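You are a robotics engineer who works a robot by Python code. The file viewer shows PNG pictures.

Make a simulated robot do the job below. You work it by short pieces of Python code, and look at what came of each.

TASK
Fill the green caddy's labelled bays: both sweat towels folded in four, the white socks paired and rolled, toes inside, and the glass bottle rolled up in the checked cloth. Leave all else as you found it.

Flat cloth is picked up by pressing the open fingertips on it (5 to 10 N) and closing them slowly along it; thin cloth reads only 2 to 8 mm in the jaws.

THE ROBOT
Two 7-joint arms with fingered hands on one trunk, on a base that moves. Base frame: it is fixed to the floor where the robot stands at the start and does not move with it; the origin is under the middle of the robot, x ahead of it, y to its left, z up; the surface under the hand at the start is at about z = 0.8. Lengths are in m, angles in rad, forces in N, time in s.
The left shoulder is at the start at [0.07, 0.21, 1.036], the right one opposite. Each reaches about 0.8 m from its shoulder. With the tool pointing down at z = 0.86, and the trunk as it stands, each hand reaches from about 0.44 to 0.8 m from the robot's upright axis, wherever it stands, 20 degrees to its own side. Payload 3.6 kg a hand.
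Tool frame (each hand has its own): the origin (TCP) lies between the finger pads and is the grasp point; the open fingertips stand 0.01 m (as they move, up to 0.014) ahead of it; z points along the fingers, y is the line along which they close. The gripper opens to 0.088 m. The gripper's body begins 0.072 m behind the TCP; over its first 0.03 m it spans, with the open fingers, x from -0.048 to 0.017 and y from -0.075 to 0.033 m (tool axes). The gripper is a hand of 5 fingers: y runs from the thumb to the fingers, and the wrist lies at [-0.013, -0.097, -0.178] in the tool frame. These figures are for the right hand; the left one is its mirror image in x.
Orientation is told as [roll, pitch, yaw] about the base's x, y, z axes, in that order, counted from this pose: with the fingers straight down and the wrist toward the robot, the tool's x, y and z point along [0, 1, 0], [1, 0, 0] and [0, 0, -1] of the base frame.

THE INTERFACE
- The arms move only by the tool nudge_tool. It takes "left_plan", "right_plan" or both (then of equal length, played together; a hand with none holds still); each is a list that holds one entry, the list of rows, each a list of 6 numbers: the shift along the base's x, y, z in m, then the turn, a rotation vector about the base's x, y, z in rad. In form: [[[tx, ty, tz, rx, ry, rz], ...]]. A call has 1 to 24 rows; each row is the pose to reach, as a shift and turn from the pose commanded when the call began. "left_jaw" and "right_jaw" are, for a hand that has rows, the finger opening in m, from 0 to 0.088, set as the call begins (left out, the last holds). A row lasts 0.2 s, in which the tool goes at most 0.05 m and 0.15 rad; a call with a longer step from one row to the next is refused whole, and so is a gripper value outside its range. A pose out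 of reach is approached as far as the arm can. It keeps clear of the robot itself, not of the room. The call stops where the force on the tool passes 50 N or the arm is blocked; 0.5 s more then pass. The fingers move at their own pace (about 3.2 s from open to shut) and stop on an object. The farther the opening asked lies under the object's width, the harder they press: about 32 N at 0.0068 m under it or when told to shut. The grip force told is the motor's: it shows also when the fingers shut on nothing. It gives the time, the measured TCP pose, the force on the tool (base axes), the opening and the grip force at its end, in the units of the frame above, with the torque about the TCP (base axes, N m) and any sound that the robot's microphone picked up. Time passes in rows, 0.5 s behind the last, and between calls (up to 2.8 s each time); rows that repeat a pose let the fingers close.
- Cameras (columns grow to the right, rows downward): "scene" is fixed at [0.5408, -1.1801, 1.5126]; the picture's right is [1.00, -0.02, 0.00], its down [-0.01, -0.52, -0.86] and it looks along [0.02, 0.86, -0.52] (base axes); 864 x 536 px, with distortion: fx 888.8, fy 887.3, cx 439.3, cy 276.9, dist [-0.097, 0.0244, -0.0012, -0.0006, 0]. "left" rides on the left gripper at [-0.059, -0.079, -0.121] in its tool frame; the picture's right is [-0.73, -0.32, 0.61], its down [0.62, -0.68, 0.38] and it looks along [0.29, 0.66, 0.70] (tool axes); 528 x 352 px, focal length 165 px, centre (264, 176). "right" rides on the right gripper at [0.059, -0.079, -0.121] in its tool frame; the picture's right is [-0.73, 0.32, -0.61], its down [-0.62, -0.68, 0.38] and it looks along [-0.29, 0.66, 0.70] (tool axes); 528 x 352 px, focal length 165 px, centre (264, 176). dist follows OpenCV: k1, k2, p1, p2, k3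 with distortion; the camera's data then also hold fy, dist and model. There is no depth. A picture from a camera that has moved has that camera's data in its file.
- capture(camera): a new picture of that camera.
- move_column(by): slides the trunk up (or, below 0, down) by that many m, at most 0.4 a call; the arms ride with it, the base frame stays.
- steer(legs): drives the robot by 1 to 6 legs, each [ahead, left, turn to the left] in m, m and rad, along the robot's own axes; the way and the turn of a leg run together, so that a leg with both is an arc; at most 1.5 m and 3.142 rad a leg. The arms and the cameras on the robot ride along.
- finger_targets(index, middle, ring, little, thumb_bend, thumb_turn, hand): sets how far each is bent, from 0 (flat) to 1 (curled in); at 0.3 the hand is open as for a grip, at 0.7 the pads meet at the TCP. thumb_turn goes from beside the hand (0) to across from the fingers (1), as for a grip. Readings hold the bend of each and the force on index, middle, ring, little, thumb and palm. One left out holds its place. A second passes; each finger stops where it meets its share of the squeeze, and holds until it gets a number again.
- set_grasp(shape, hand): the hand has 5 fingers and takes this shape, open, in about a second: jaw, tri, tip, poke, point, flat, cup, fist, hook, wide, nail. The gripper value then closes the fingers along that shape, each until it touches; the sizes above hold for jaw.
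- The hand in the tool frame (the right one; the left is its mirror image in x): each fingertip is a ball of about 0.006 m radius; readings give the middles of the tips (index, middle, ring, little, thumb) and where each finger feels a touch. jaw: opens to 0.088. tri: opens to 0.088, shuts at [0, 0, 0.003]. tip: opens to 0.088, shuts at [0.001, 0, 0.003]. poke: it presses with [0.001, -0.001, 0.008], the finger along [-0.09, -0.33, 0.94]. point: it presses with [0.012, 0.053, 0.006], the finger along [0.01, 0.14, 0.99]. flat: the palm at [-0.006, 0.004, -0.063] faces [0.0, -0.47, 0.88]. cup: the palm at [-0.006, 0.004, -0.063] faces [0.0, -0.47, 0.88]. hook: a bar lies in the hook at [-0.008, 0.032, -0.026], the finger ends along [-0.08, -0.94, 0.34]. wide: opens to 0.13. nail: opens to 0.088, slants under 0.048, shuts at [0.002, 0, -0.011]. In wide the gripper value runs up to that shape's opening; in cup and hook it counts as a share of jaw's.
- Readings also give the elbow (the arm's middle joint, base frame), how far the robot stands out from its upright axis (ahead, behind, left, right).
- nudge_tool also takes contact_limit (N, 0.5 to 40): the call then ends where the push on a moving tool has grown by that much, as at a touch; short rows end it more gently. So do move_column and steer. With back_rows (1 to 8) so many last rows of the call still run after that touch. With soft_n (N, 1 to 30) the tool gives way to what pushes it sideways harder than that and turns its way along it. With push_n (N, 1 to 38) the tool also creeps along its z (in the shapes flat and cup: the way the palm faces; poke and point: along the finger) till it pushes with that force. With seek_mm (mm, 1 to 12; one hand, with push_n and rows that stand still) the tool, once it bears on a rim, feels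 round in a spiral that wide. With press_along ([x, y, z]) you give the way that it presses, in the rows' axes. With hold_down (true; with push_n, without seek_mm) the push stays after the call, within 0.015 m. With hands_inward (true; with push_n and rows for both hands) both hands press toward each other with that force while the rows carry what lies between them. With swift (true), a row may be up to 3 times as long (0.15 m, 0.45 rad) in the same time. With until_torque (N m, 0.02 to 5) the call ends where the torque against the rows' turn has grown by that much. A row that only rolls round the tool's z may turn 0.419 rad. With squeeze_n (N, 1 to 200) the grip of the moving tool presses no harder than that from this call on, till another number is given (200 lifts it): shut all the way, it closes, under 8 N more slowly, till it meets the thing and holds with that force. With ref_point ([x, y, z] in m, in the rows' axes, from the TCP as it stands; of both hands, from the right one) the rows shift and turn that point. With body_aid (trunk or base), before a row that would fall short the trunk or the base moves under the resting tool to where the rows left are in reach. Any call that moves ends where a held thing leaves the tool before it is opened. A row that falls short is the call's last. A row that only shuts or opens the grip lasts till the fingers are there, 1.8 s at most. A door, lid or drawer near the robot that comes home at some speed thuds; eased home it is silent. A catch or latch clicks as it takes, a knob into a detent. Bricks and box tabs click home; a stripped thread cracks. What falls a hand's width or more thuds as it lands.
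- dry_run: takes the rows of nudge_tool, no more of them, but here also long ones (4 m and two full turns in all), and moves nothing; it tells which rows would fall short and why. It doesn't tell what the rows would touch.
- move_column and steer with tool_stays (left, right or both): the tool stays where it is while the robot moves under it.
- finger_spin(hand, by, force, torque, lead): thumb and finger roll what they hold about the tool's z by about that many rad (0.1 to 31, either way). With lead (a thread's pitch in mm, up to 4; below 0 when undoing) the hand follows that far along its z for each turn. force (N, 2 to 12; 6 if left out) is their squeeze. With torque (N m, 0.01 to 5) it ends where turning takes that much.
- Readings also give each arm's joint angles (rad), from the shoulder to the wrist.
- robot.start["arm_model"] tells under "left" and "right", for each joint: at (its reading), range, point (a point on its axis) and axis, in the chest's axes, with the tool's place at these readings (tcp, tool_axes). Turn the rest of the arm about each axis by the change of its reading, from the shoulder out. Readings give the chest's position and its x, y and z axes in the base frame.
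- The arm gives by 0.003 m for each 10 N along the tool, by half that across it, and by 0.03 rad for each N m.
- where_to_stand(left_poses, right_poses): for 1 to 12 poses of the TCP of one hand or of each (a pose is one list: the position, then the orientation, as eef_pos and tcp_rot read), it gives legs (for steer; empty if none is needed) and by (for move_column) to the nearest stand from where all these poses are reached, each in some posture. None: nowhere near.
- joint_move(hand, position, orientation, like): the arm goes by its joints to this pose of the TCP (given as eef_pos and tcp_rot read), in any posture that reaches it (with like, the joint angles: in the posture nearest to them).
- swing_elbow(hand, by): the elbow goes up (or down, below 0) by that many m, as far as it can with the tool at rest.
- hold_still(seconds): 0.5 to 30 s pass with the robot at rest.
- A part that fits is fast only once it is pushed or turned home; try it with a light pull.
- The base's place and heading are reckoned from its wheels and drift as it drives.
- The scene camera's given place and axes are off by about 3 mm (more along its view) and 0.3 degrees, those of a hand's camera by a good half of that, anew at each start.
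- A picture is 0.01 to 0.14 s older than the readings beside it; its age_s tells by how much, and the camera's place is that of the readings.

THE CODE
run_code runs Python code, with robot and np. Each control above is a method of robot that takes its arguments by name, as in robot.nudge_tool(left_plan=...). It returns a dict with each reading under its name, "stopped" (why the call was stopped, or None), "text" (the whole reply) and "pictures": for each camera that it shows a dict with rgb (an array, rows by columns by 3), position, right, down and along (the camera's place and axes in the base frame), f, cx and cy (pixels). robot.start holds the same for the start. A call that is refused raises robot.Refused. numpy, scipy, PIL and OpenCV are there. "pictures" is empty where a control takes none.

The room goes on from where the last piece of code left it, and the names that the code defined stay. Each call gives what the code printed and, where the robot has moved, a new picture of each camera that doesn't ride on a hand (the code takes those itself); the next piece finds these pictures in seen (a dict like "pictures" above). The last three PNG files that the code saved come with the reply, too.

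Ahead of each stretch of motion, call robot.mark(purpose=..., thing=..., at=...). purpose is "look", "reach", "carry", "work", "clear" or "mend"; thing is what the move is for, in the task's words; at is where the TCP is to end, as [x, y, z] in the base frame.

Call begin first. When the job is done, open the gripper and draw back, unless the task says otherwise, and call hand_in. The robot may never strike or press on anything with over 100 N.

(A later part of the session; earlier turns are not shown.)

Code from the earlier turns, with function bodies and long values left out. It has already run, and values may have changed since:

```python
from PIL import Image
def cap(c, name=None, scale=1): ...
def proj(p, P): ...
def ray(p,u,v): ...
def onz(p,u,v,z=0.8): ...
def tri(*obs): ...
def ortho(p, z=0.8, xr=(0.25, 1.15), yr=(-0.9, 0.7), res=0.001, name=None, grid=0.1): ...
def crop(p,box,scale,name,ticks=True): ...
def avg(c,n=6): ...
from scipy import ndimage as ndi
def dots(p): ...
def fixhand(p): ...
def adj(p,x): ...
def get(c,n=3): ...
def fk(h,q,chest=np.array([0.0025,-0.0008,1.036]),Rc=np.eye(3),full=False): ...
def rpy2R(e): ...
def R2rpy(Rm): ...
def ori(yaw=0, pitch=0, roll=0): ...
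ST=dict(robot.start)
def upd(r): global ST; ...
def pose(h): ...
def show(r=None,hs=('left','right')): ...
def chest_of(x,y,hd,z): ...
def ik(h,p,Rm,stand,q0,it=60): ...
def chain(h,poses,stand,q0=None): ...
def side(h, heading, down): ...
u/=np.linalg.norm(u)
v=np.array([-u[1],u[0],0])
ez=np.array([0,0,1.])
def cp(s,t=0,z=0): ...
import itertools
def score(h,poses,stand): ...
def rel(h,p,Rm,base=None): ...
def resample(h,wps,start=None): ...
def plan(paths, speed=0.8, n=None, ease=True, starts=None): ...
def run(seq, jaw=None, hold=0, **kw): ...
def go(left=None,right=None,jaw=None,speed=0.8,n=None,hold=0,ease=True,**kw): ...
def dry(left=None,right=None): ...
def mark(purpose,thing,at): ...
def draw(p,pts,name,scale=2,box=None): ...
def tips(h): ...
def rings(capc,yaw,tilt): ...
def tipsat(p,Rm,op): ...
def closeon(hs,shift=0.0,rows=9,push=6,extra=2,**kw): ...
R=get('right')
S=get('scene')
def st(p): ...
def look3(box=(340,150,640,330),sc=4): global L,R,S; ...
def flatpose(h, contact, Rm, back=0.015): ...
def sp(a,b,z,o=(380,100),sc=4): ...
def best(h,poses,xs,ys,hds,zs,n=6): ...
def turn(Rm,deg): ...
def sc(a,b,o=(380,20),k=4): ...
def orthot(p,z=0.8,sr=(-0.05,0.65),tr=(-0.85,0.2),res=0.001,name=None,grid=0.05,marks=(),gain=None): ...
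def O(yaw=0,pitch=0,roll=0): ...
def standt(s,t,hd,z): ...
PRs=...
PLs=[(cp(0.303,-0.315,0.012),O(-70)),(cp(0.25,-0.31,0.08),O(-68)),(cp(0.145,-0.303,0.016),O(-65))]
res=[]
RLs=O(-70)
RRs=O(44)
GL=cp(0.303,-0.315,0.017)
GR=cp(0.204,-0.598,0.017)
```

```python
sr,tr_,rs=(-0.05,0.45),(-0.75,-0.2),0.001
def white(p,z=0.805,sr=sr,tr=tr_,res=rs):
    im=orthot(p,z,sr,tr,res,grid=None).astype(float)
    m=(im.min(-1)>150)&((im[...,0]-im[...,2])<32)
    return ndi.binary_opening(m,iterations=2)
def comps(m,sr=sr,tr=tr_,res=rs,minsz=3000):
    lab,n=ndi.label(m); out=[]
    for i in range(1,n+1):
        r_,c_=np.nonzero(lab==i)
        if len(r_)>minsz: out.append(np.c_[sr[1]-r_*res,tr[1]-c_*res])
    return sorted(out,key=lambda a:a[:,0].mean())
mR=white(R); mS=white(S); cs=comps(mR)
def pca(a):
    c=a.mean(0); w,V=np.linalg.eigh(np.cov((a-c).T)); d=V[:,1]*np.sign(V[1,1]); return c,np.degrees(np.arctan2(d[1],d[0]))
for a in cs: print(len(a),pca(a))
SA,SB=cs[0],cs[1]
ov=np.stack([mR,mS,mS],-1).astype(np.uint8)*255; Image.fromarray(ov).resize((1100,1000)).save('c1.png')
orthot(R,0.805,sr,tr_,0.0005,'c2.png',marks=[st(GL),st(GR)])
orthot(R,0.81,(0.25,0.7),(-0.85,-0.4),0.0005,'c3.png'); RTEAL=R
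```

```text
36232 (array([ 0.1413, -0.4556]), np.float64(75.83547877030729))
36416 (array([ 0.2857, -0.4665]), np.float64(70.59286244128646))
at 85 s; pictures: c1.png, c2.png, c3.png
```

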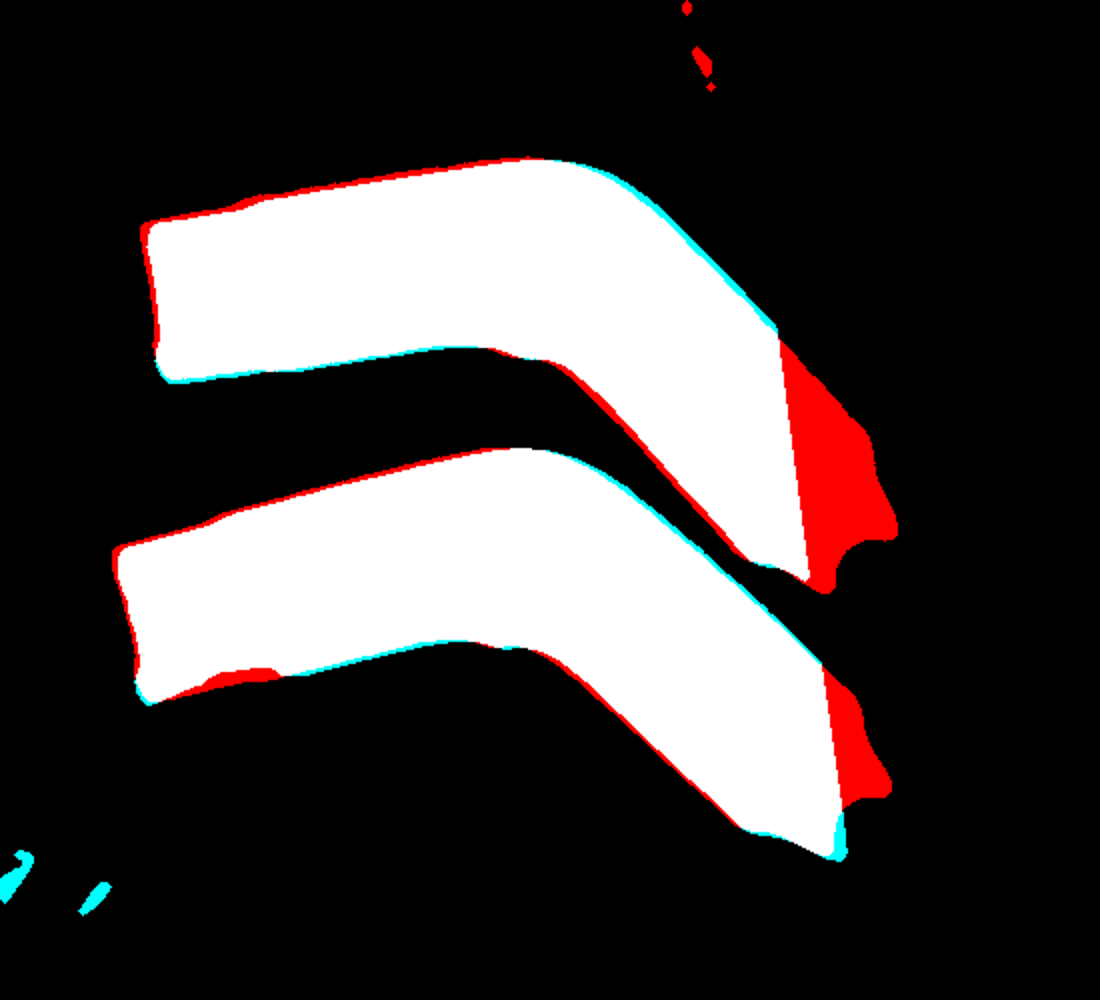

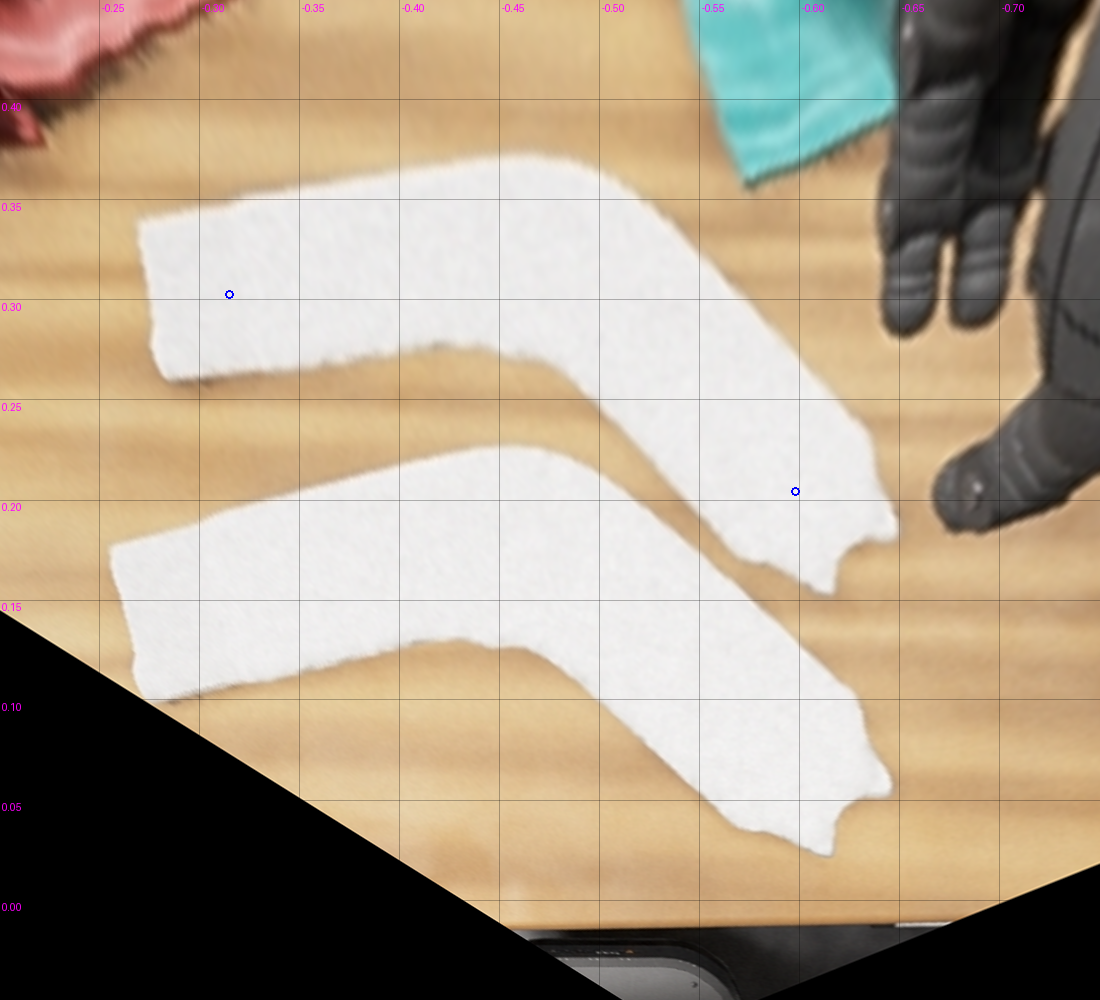

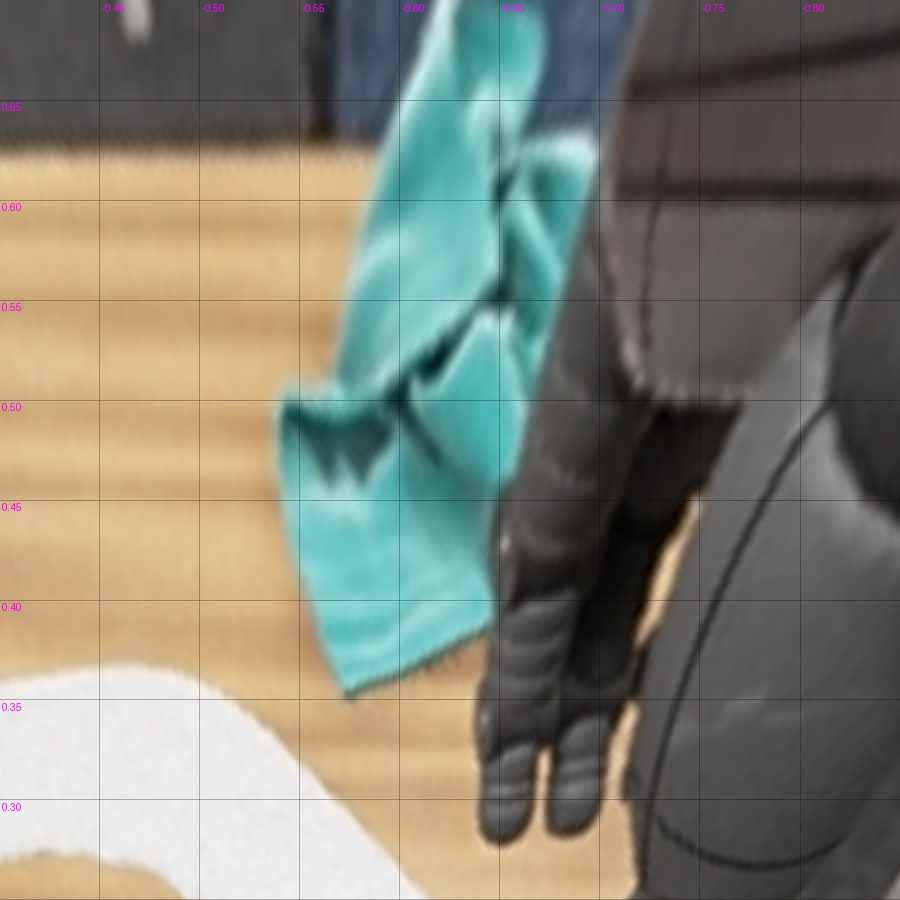

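```python
def BtoA(p):
    q=st(p); a=np.radians(5.24); M=np.array([[np.cos(a),-np.sin(a)],[np.sin(a),np.cos(a)]])
    w=M@(q[:2]-[0.2857,-0.4665])+[0.1413,-0.4556]; return cp(w[0],w[1],q[2])
GL=cp(0.300,-0.312,0.019); GR=cp(0.202,-0.594,0.019)
mark('reach','white socks',GL)
go(left=[(cp(0.24,-0.1,0.13),O(-10)),(GL+ez*0.05,RLs),(GL,RLs)],right=[(cp(0.15,-0.60,0.14),O(25)),(GR+ez*0.05,RRs),(GR,RRs)],jaw={'left':0.04,'right':0.04},speed=0.9); show()
def press(hs,n=5,push=6,**kw): return run({h:[pose(h)]*n for h in hs},push_n=push,**kw)
mark('work','white socks',GL)
press(['left','right'],5,6,squeeze_n=30); show()
look3((270,230,864,536),2.5)
```

```text
t 91.2 stopped: None base [0.0729, -0.2473, -0.158] chest z 1.0886
  left [0.7259, -0.2822, 0.8196] [  0.1  -0.3 -78.9] F [0.1, -0.3, 1.0] open 0.0401 grip 0.0 ff [0.0, 0.0, 0.0, 0.0, 0.0, 0.0] q [1.41, 0.361, -1.571, 0.899, 1.967, -0.951, -0.86] elb [0.478, -0.018, 1.041]
  right [0.5854, -0.546, 0.8178] [ 0.3 -0.1 34.8] F [0.0, -0.3, 1.0] open 0.0391 grip 0.0 ff [0.0, 0.0, 0.0, 0.1, 0.1, 0.1] q [1.74, 0.949, -2.094, 1.709, 1.679, -0.527, -0.086] elb [0.266, -0.73, 1.108]
t 92.6 stopped: None base [0.0729, -0.2473, -0.158] chest z 1.0887
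  left [0.7262, -0.2812, 0.8149] [  0.1  -0.3 -78.9] F [0.2, -0.7, 0.9] open 0.0401 grip 0.0 ff [0.0, 0.0, 0.1, 0.0, 0.1, 0.1] q [1.401, 0.358, -1.567, 0.89, 1.967, -0.948, -0.869] elb [0.477, -0.019, 1.039]
  right [0.5855, -0.5457, 0.8117] [ 0.3 -0.2 34.8] F [-0.4, 0.3, 2.3] open 0.0395 grip 0.0 ff [0.2, 0.1, 0.1, 0.0, 0.0, 0.0] q [1.724, 0.944, -2.096, 1.7, 1.672, -0.515, -0.086] elb [0.268, -0.73, 1.105]
at 93 s; pictures: scene, c1.png, c2.png, c3.png
```

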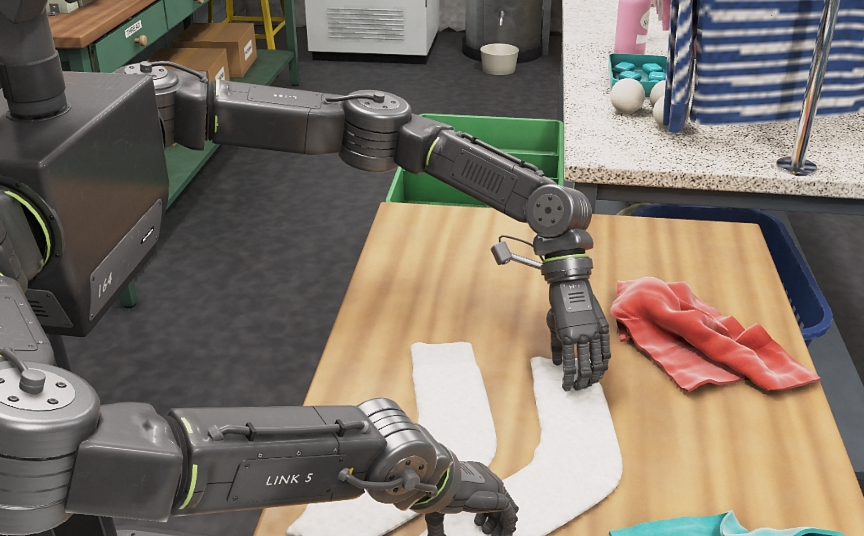

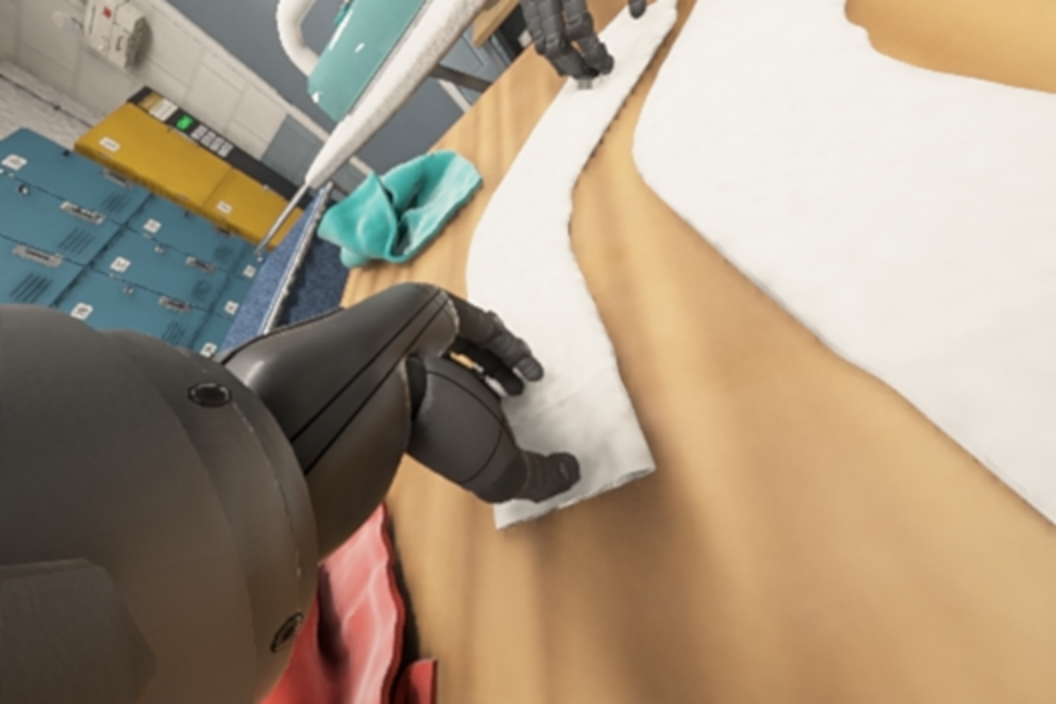

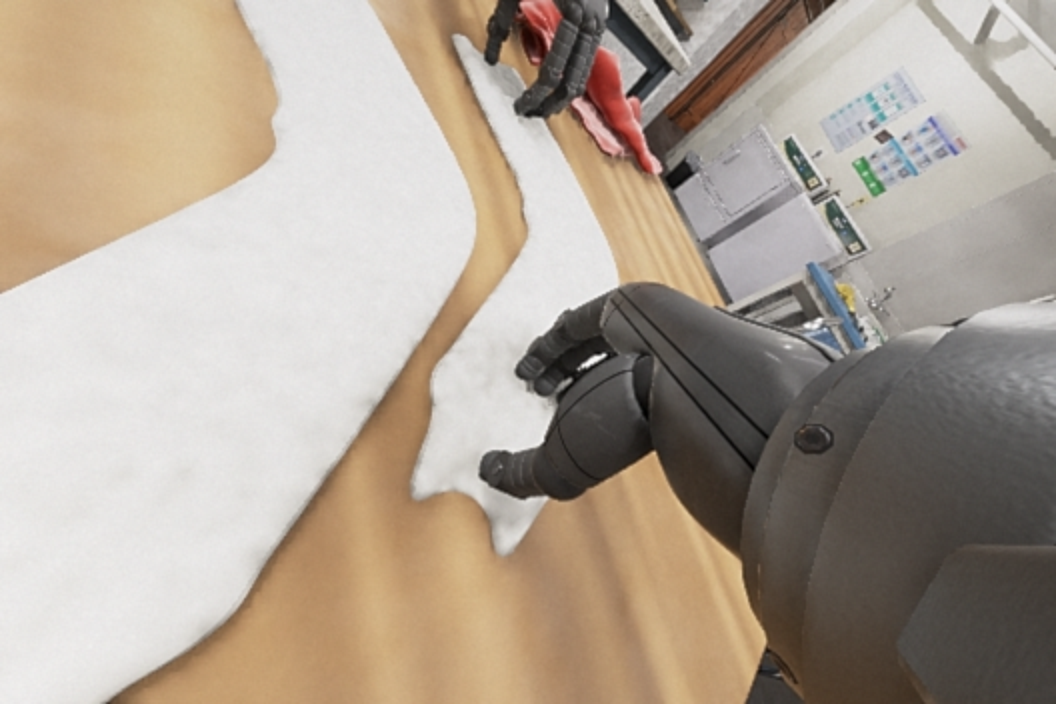

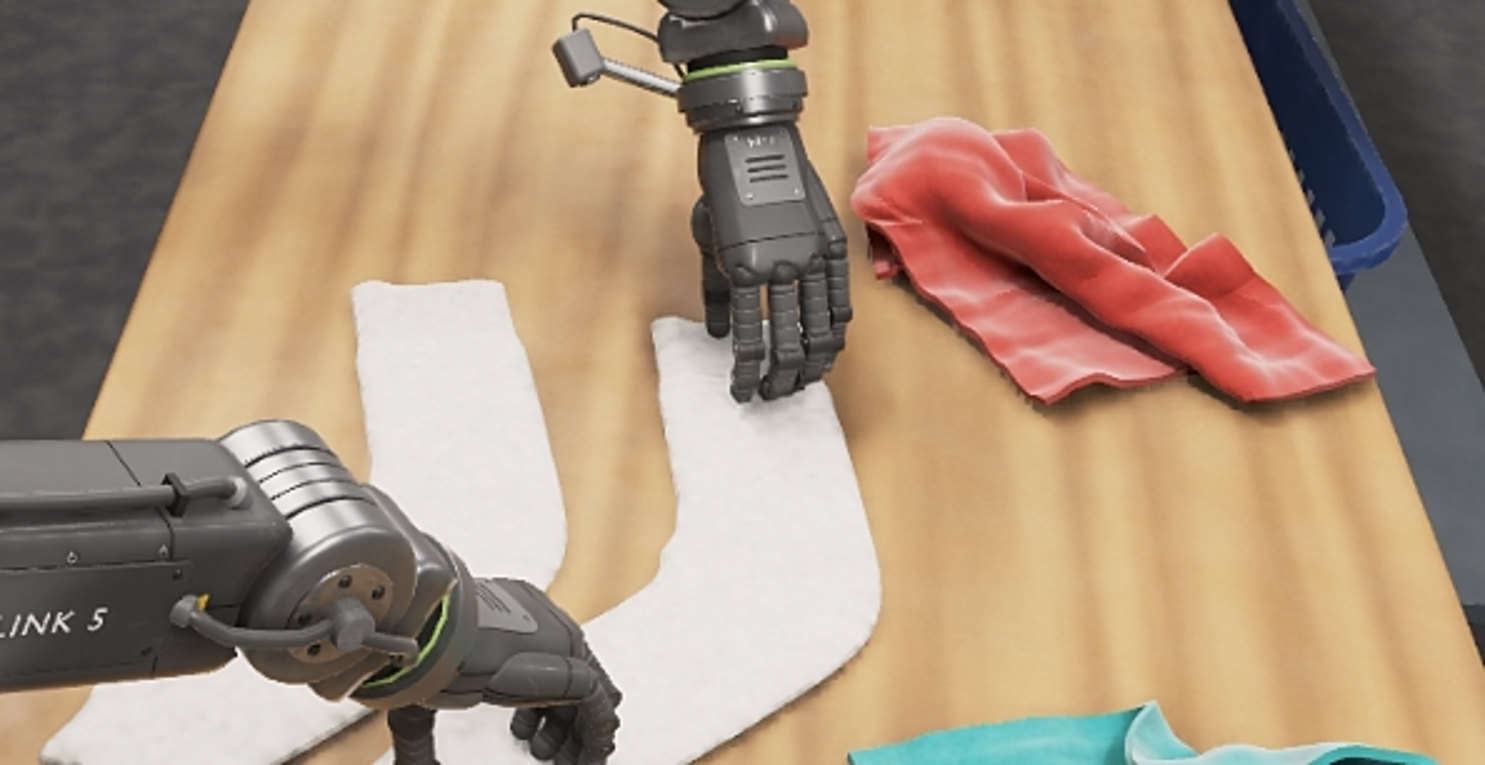

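```python
press(['left','right'],6,6); show()
closeon(['left','right'],0.019); show()
look3((270,230,864,536),2.5)
```

```text
t 94.4 stopped: None base [0.0729, -0.2474, -0.158] chest z 1.0887
  left [0.7262, -0.2816, 0.8117] [  0.2  -0.3 -79. ] F [-0.5, -0.6, 7.1] open 0.0391 grip 0.1 ff [0.0, 0.0, 0.0, 0.0, 0.0, 0.1] q [1.393, 0.349, -1.564, 0.874, 1.965, -0.948, -0.881] elb [0.477, -0.022, 1.036]
  right [0.5849, -0.5457, 0.8117] [ 0.2 -0.4 34.7] F [0.5, -0.9, 5.5] open 0.0386 grip 0.0 ff [0.1, 0.0, 0.0, 0.0, 0.0, 0.1] q [1.721, 0.946, -2.094, 1.7, 1.669, -0.511, -0.084] elb [0.268, -0.73, 1.105]
t 96.8 stopped: None base [0.0729, -0.2473, -0.158] chest z 1.0886
  left [0.73, -0.3, 0.8119] [  0.2  -0.3 -78.9] F [-0.5, 1.6, 5.5] open 0.0 grip 29.8 ff [0.0, 0.0, 0.0, 0.1, 0.0, 0.1] q [1.391, 0.279, -1.552, 0.792, 1.962, -0.958, -0.892] elb [0.478, -0.043, 1.035]
  right [0.6009, -0.535, 0.8118] [ 0.2 -0.2 34.8] F [-0.4, -1.2, 5.2] open 0.0 grip 29.9 ff [0.0, 0.0, 0.0, 0.0, 0.1, 0.0] q [1.703, 0.887, -2.073, 1.642, 1.688, -0.518, -0.082] elb [0.284, -0.72, 1.103]
at 97 s; pictures: scene, c1.png, c2.png, c3.png
```

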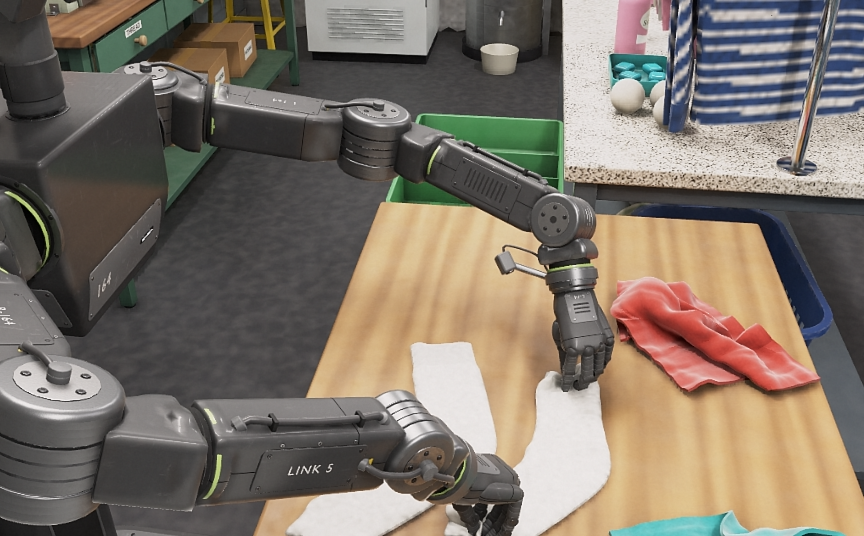

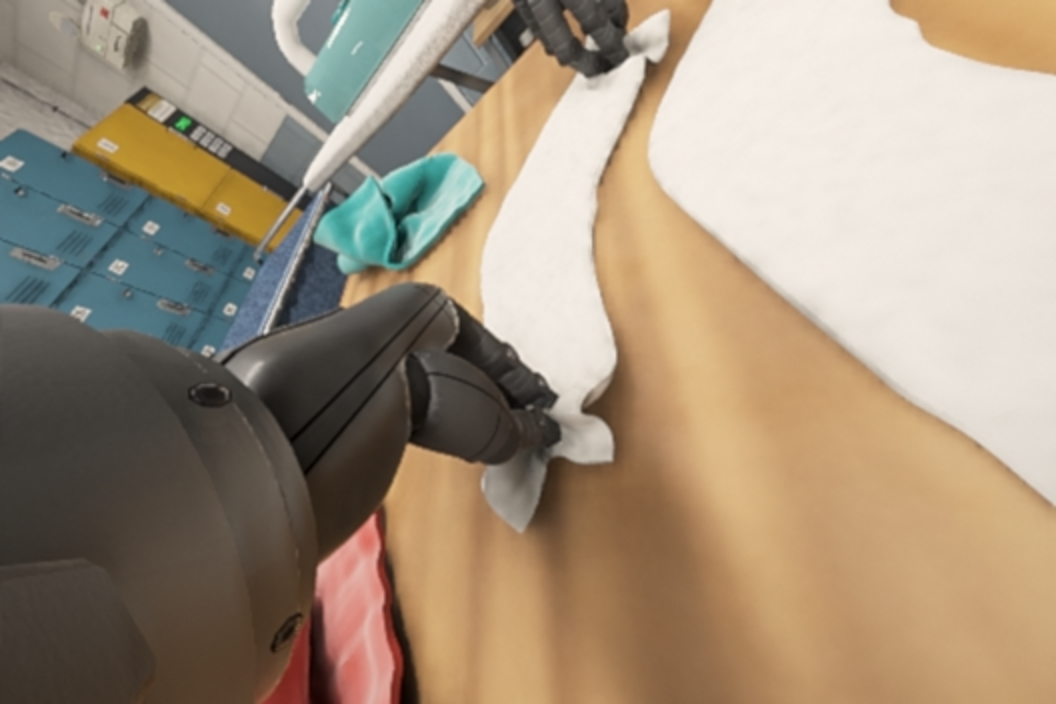

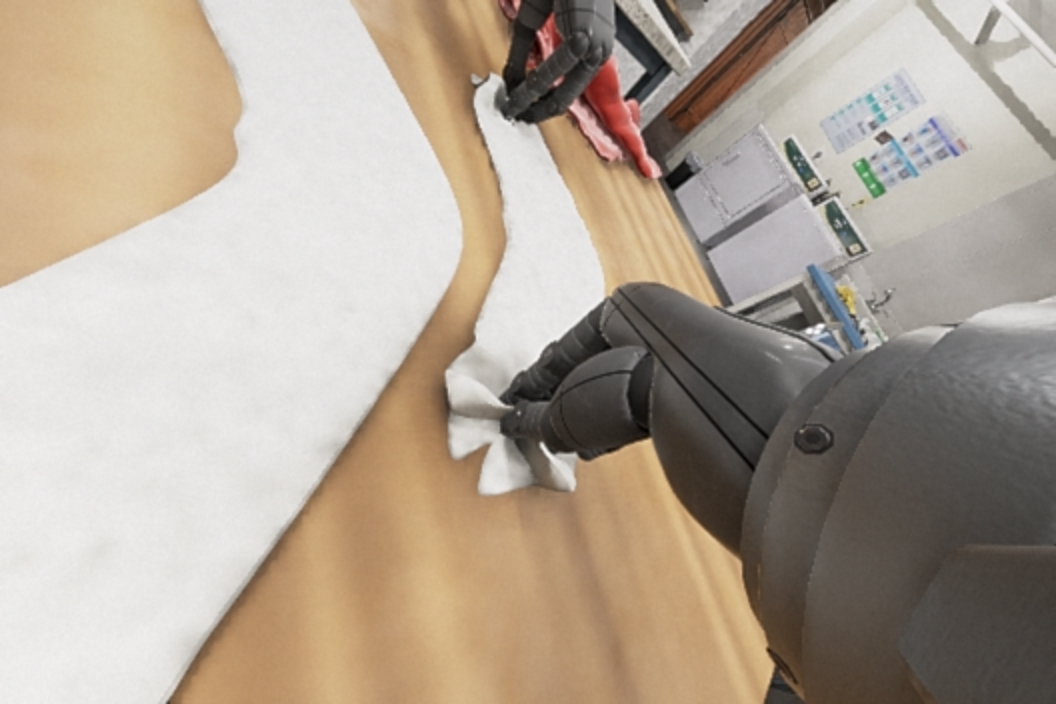

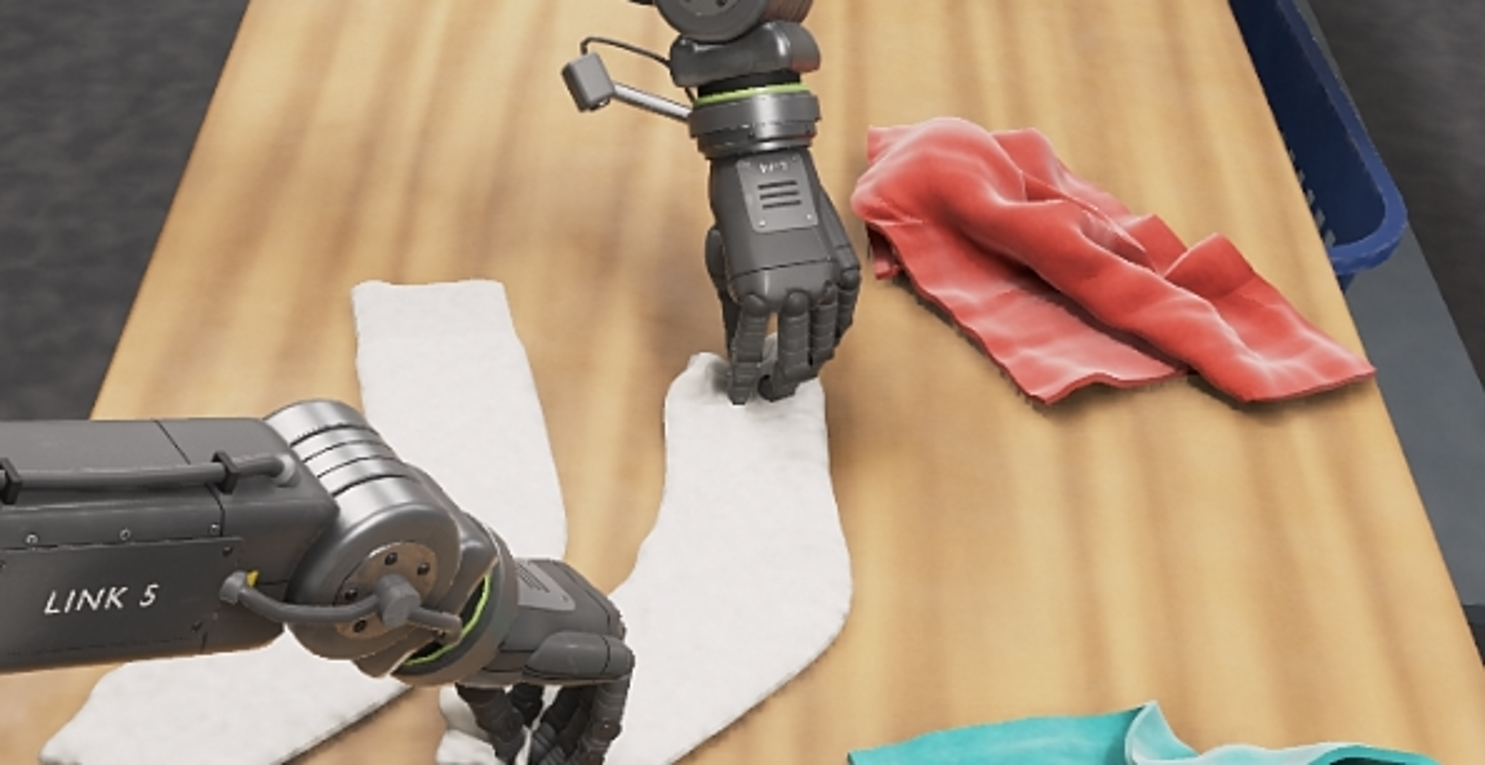

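```python
pl,Rl=pose('left'); pr,Rr=pose('right')
ch=(pl-pr); ch/=np.linalg.norm(ch)
TL=BtoA(pl)-ch*0.005; TR=BtoA(pr)+ch*0.005
Rl2=turn(Rl,5.2); Rr2=turn(Rr,5.2)
def mix(a,b,f,z): return a+(b-a)*f+ez*z
mark('carry','white socks',TL+ez*0.008)
go(left=[(pl-ch*0.004+ez*0.03,Rl),(mix(pl,TL,0.15,0.065)-ch*0.004,turn(Rl,1)),(mix(pl,TL,0.6,0.065)-ch*0.002,turn(Rl,3))],
   right=[(pr+ch*0.004+ez*0.03,Rr),(mix(pr,TR,0.15,0.065)+ch*0.004,turn(Rr,1)),(mix(pr,TR,0.6,0.065)+ch*0.002,turn(Rr,3))],n=14); show()
look3((270,300,700,536),3.5)
```

```text
t 100.2 stopped: None base [0.0729, -0.2473, -0.158] chest z 1.088
  left [0.6355, -0.2825, 0.8745] [ -0.1   0.1 -75.8] F [0.5, -0.5, 0.6] open 0.0 grip 29.9 ff [0.0, 0.0, 0.1, 0.0, 0.1, 0.1] q [1.567, 0.623, -1.672, 1.555, 1.754, -0.841, -0.309] elb [0.462, 0.059, 1.084]
  right [0.5242, -0.5155, 0.8737] [ 0.3 -0.3 37.7] F [0.4, 0.0, 0.0] open 0.0 grip 29.1 ff [0.0, 0.0, 0.0, 0.1, 0.1, 0.0] q [1.899, 1.098, -2.086, 2.028, 1.543, -0.658, 0.108] elb [0.222, -0.75, 1.127]
at 100 s; pictures: scene, c1.png, c2.png, c3.png
```

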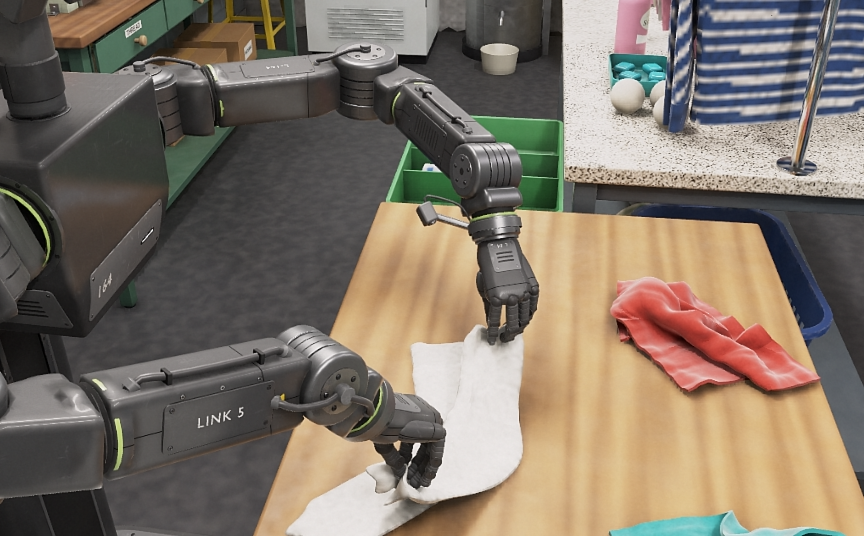

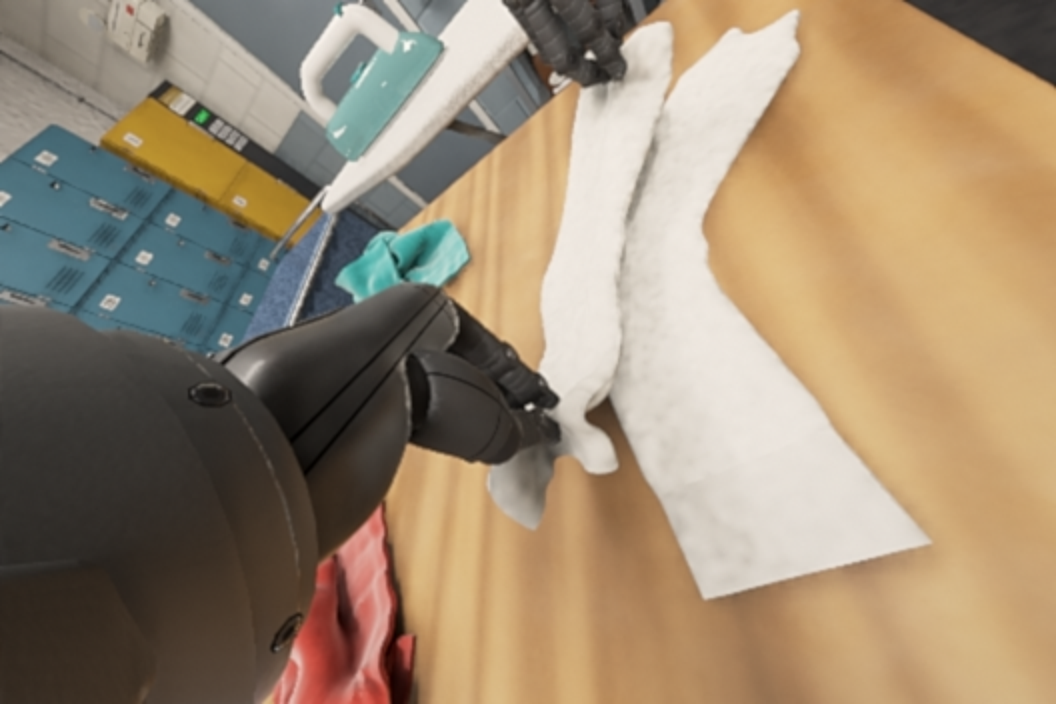

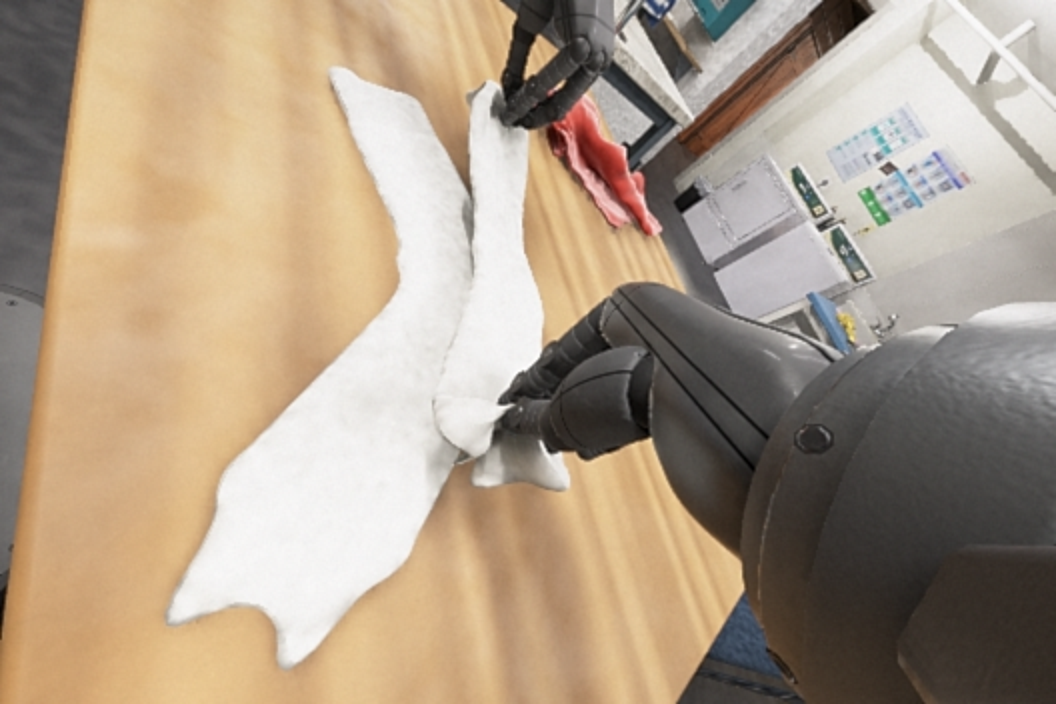

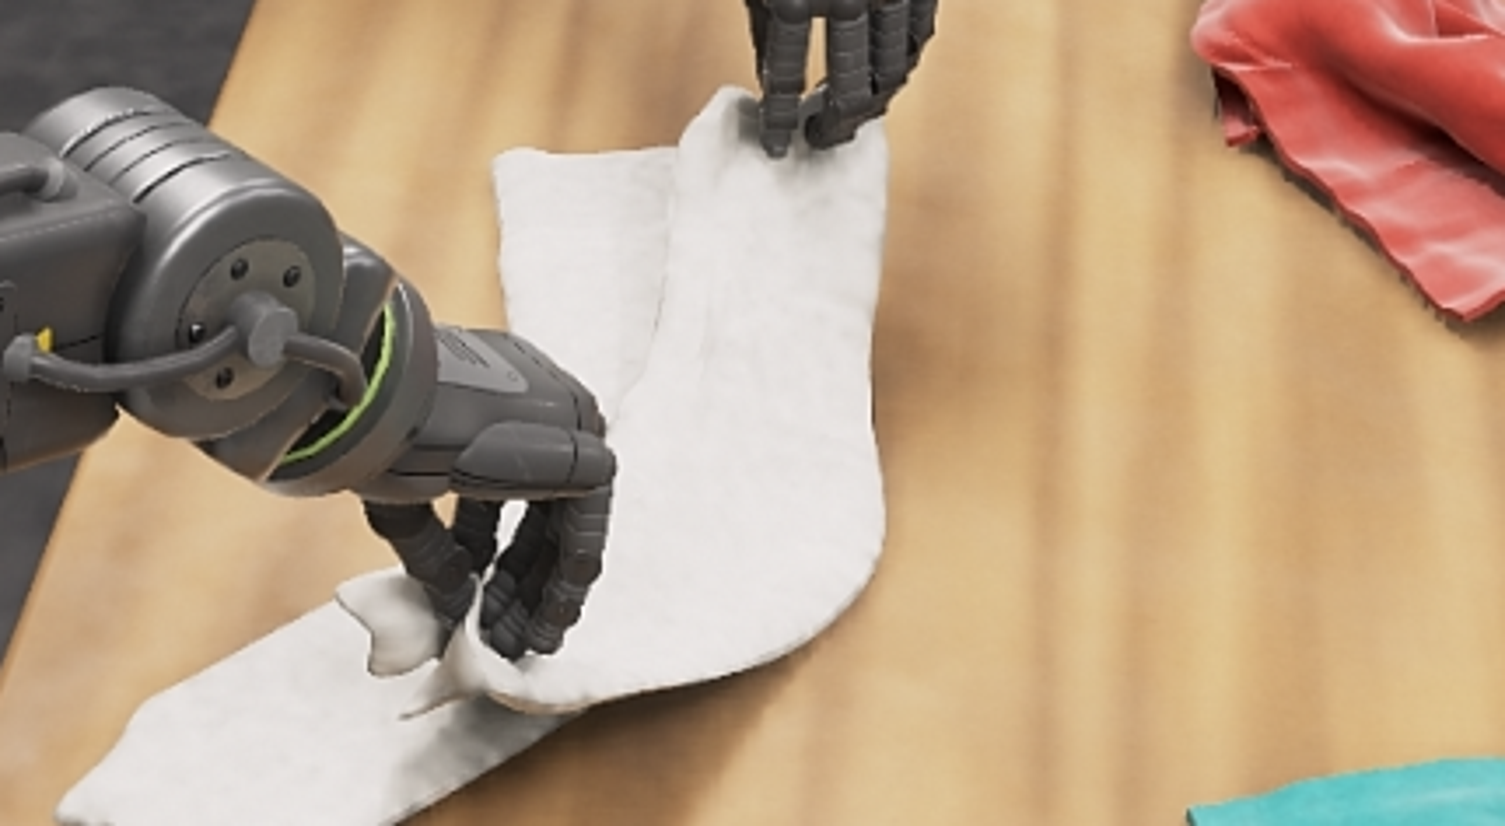

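```python
def dirt(deg): return np.cos(np.radians(deg))*u+np.sin(np.radians(deg))*v
TL2=BtoA(pl)+dirt(-77)*0.011+ez*0.007; TR2=BtoA(pr)+dirt(49)*0.011+ez*0.007
a,_=pose('left'); b,_=pose('right')
def dn(a,T,f,g): q=a+(T-a)*f; q[2]=a[2]+(T[2]-a[2])*g; return q
mark('carry','white socks',TL2)
go(left=[(dn(a,TL2,0.45,0.6),turn(Rl,4)),(TL2,Rl2)],right=[(dn(b,TR2,0.45,0.6),turn(Rr,4)),(TR2,Rr2)],n=10); show()
look3((270,300,700,536),3.5)
```

```text
t 102.7 stopped: None base [0.0729, -0.2473, -0.158] chest z 1.0879
  left [0.5777, -0.2741, 0.8192] [  0.4  -0.4 -73.9] F [0.8, -1.1, 1.1] open 0.0 grip 29.5 ff [0.0, 0.1, 0.0, 0.0, 0.1, 0.0] q [1.524, 0.716, -1.796, 1.819, 1.47, -0.677, -0.014] elb [0.45, 0.086, 1.07]
  right [0.4786, -0.5017, 0.8193] [ 0.  0. 40.] F [0.7, 0.0, 0.9] open 0.0 grip 29.9 ff [0.0, 0.0, 0.0, 0.0, 0.0, 0.1] q [1.806, 1.15, -2.164, 2.164, 1.264, -0.569, 0.265] elb [0.21, -0.757, 1.107]
at 103 s; pictures: scene, c1.png, c2.png, c3.png
```

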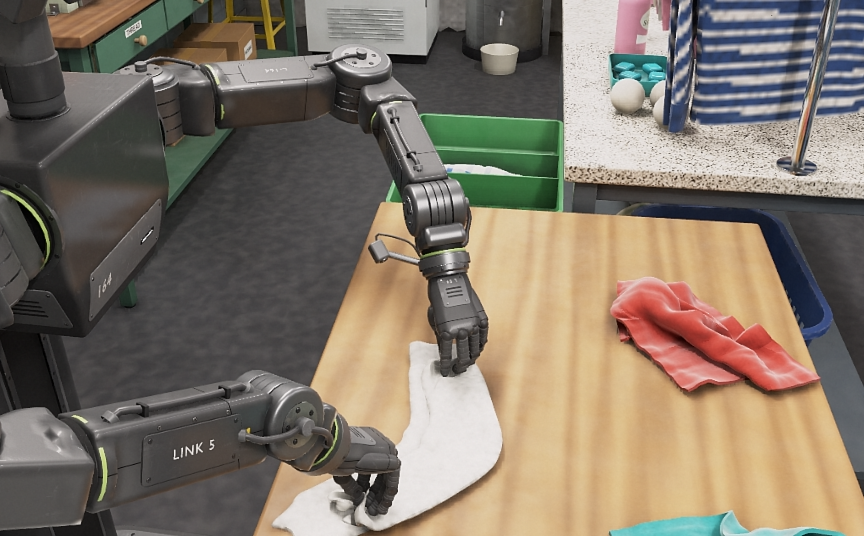

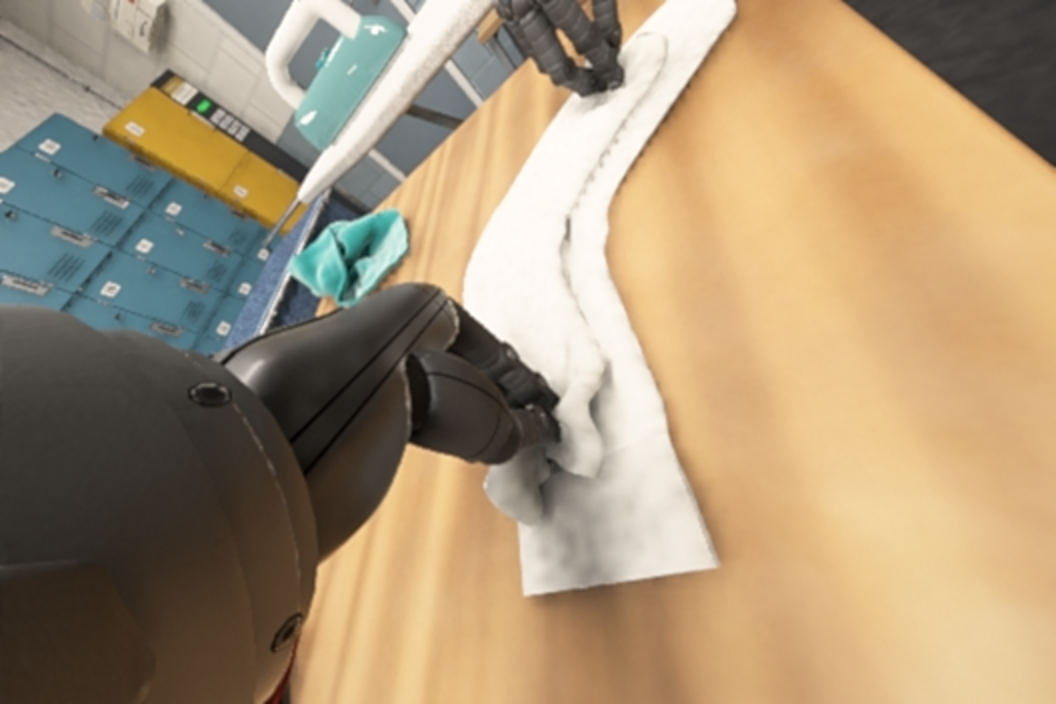

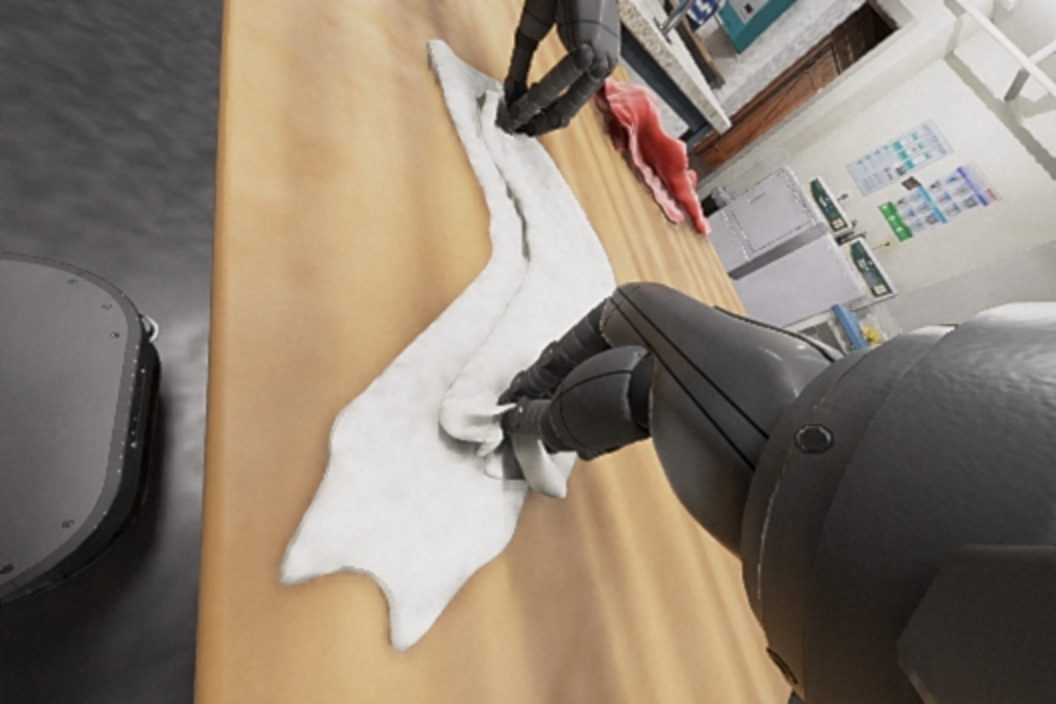

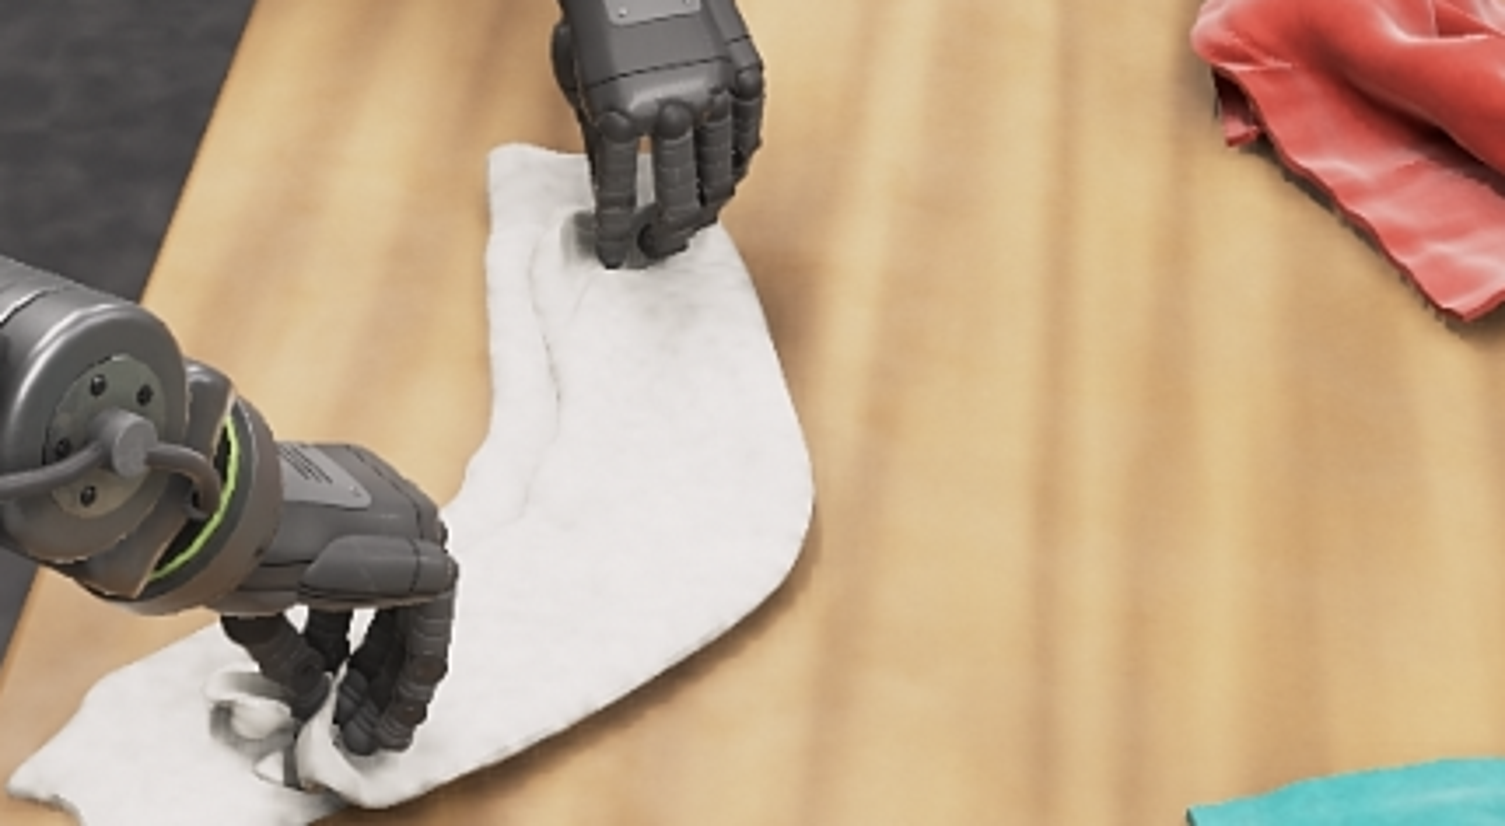

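```python
a,Ra=pose('left'); b,Rb_=pose('right')
TL3=a-u*0.012-dirt(-77)*0.007+ez*0.0; TR3=b-u*0.02-dirt(49)*0.002+v*0.006
mark('carry','white socks',TL3)
go(left=[(dn(a,TL3,0.2,0)+ez*0.035,Ra),(dn(a,TL3,0.9,0)+ez*0.028,Ra),(TL3,Ra)],right=[(dn(b,TR3,0.2,0)+ez*0.035,Rb_),(dn(b,TR3,0.9,0)+ez*0.028,Rb_),(TR3,Rb_)],n=11); show()
look3((270,300,700,536),3.5)
```

```text
t 105.2 stopped: None base [0.0729, -0.2473, -0.158] chest z 1.089
  left [0.5651, -0.2657, 0.8191] [  0.3  -0.4 -73.9] F [-0.4, 0.0, 0.8] open 0.0 grip 30.5 ff [0.0, 0.0, 0.0, 0.0, 0.0, 0.0] q [1.525, 0.754, -1.808, 1.88, 1.433, -0.672, 0.024] elb [0.444, 0.097, 1.071]
  right [0.458, -0.4942, 0.8193] [ 0.1  0.  40. ] F [0.3, -0.2, 1.6] open 0.0 grip 29.7 ff [0.0, 0.1, 0.0, 0.0, 0.0, 0.0] q [1.801, 1.187, -2.173, 2.244, 1.168, -0.59, 0.349] elb [0.199, -0.761, 1.104]
at 105 s; pictures: scene, c1.png, c2.png, c3.png
```

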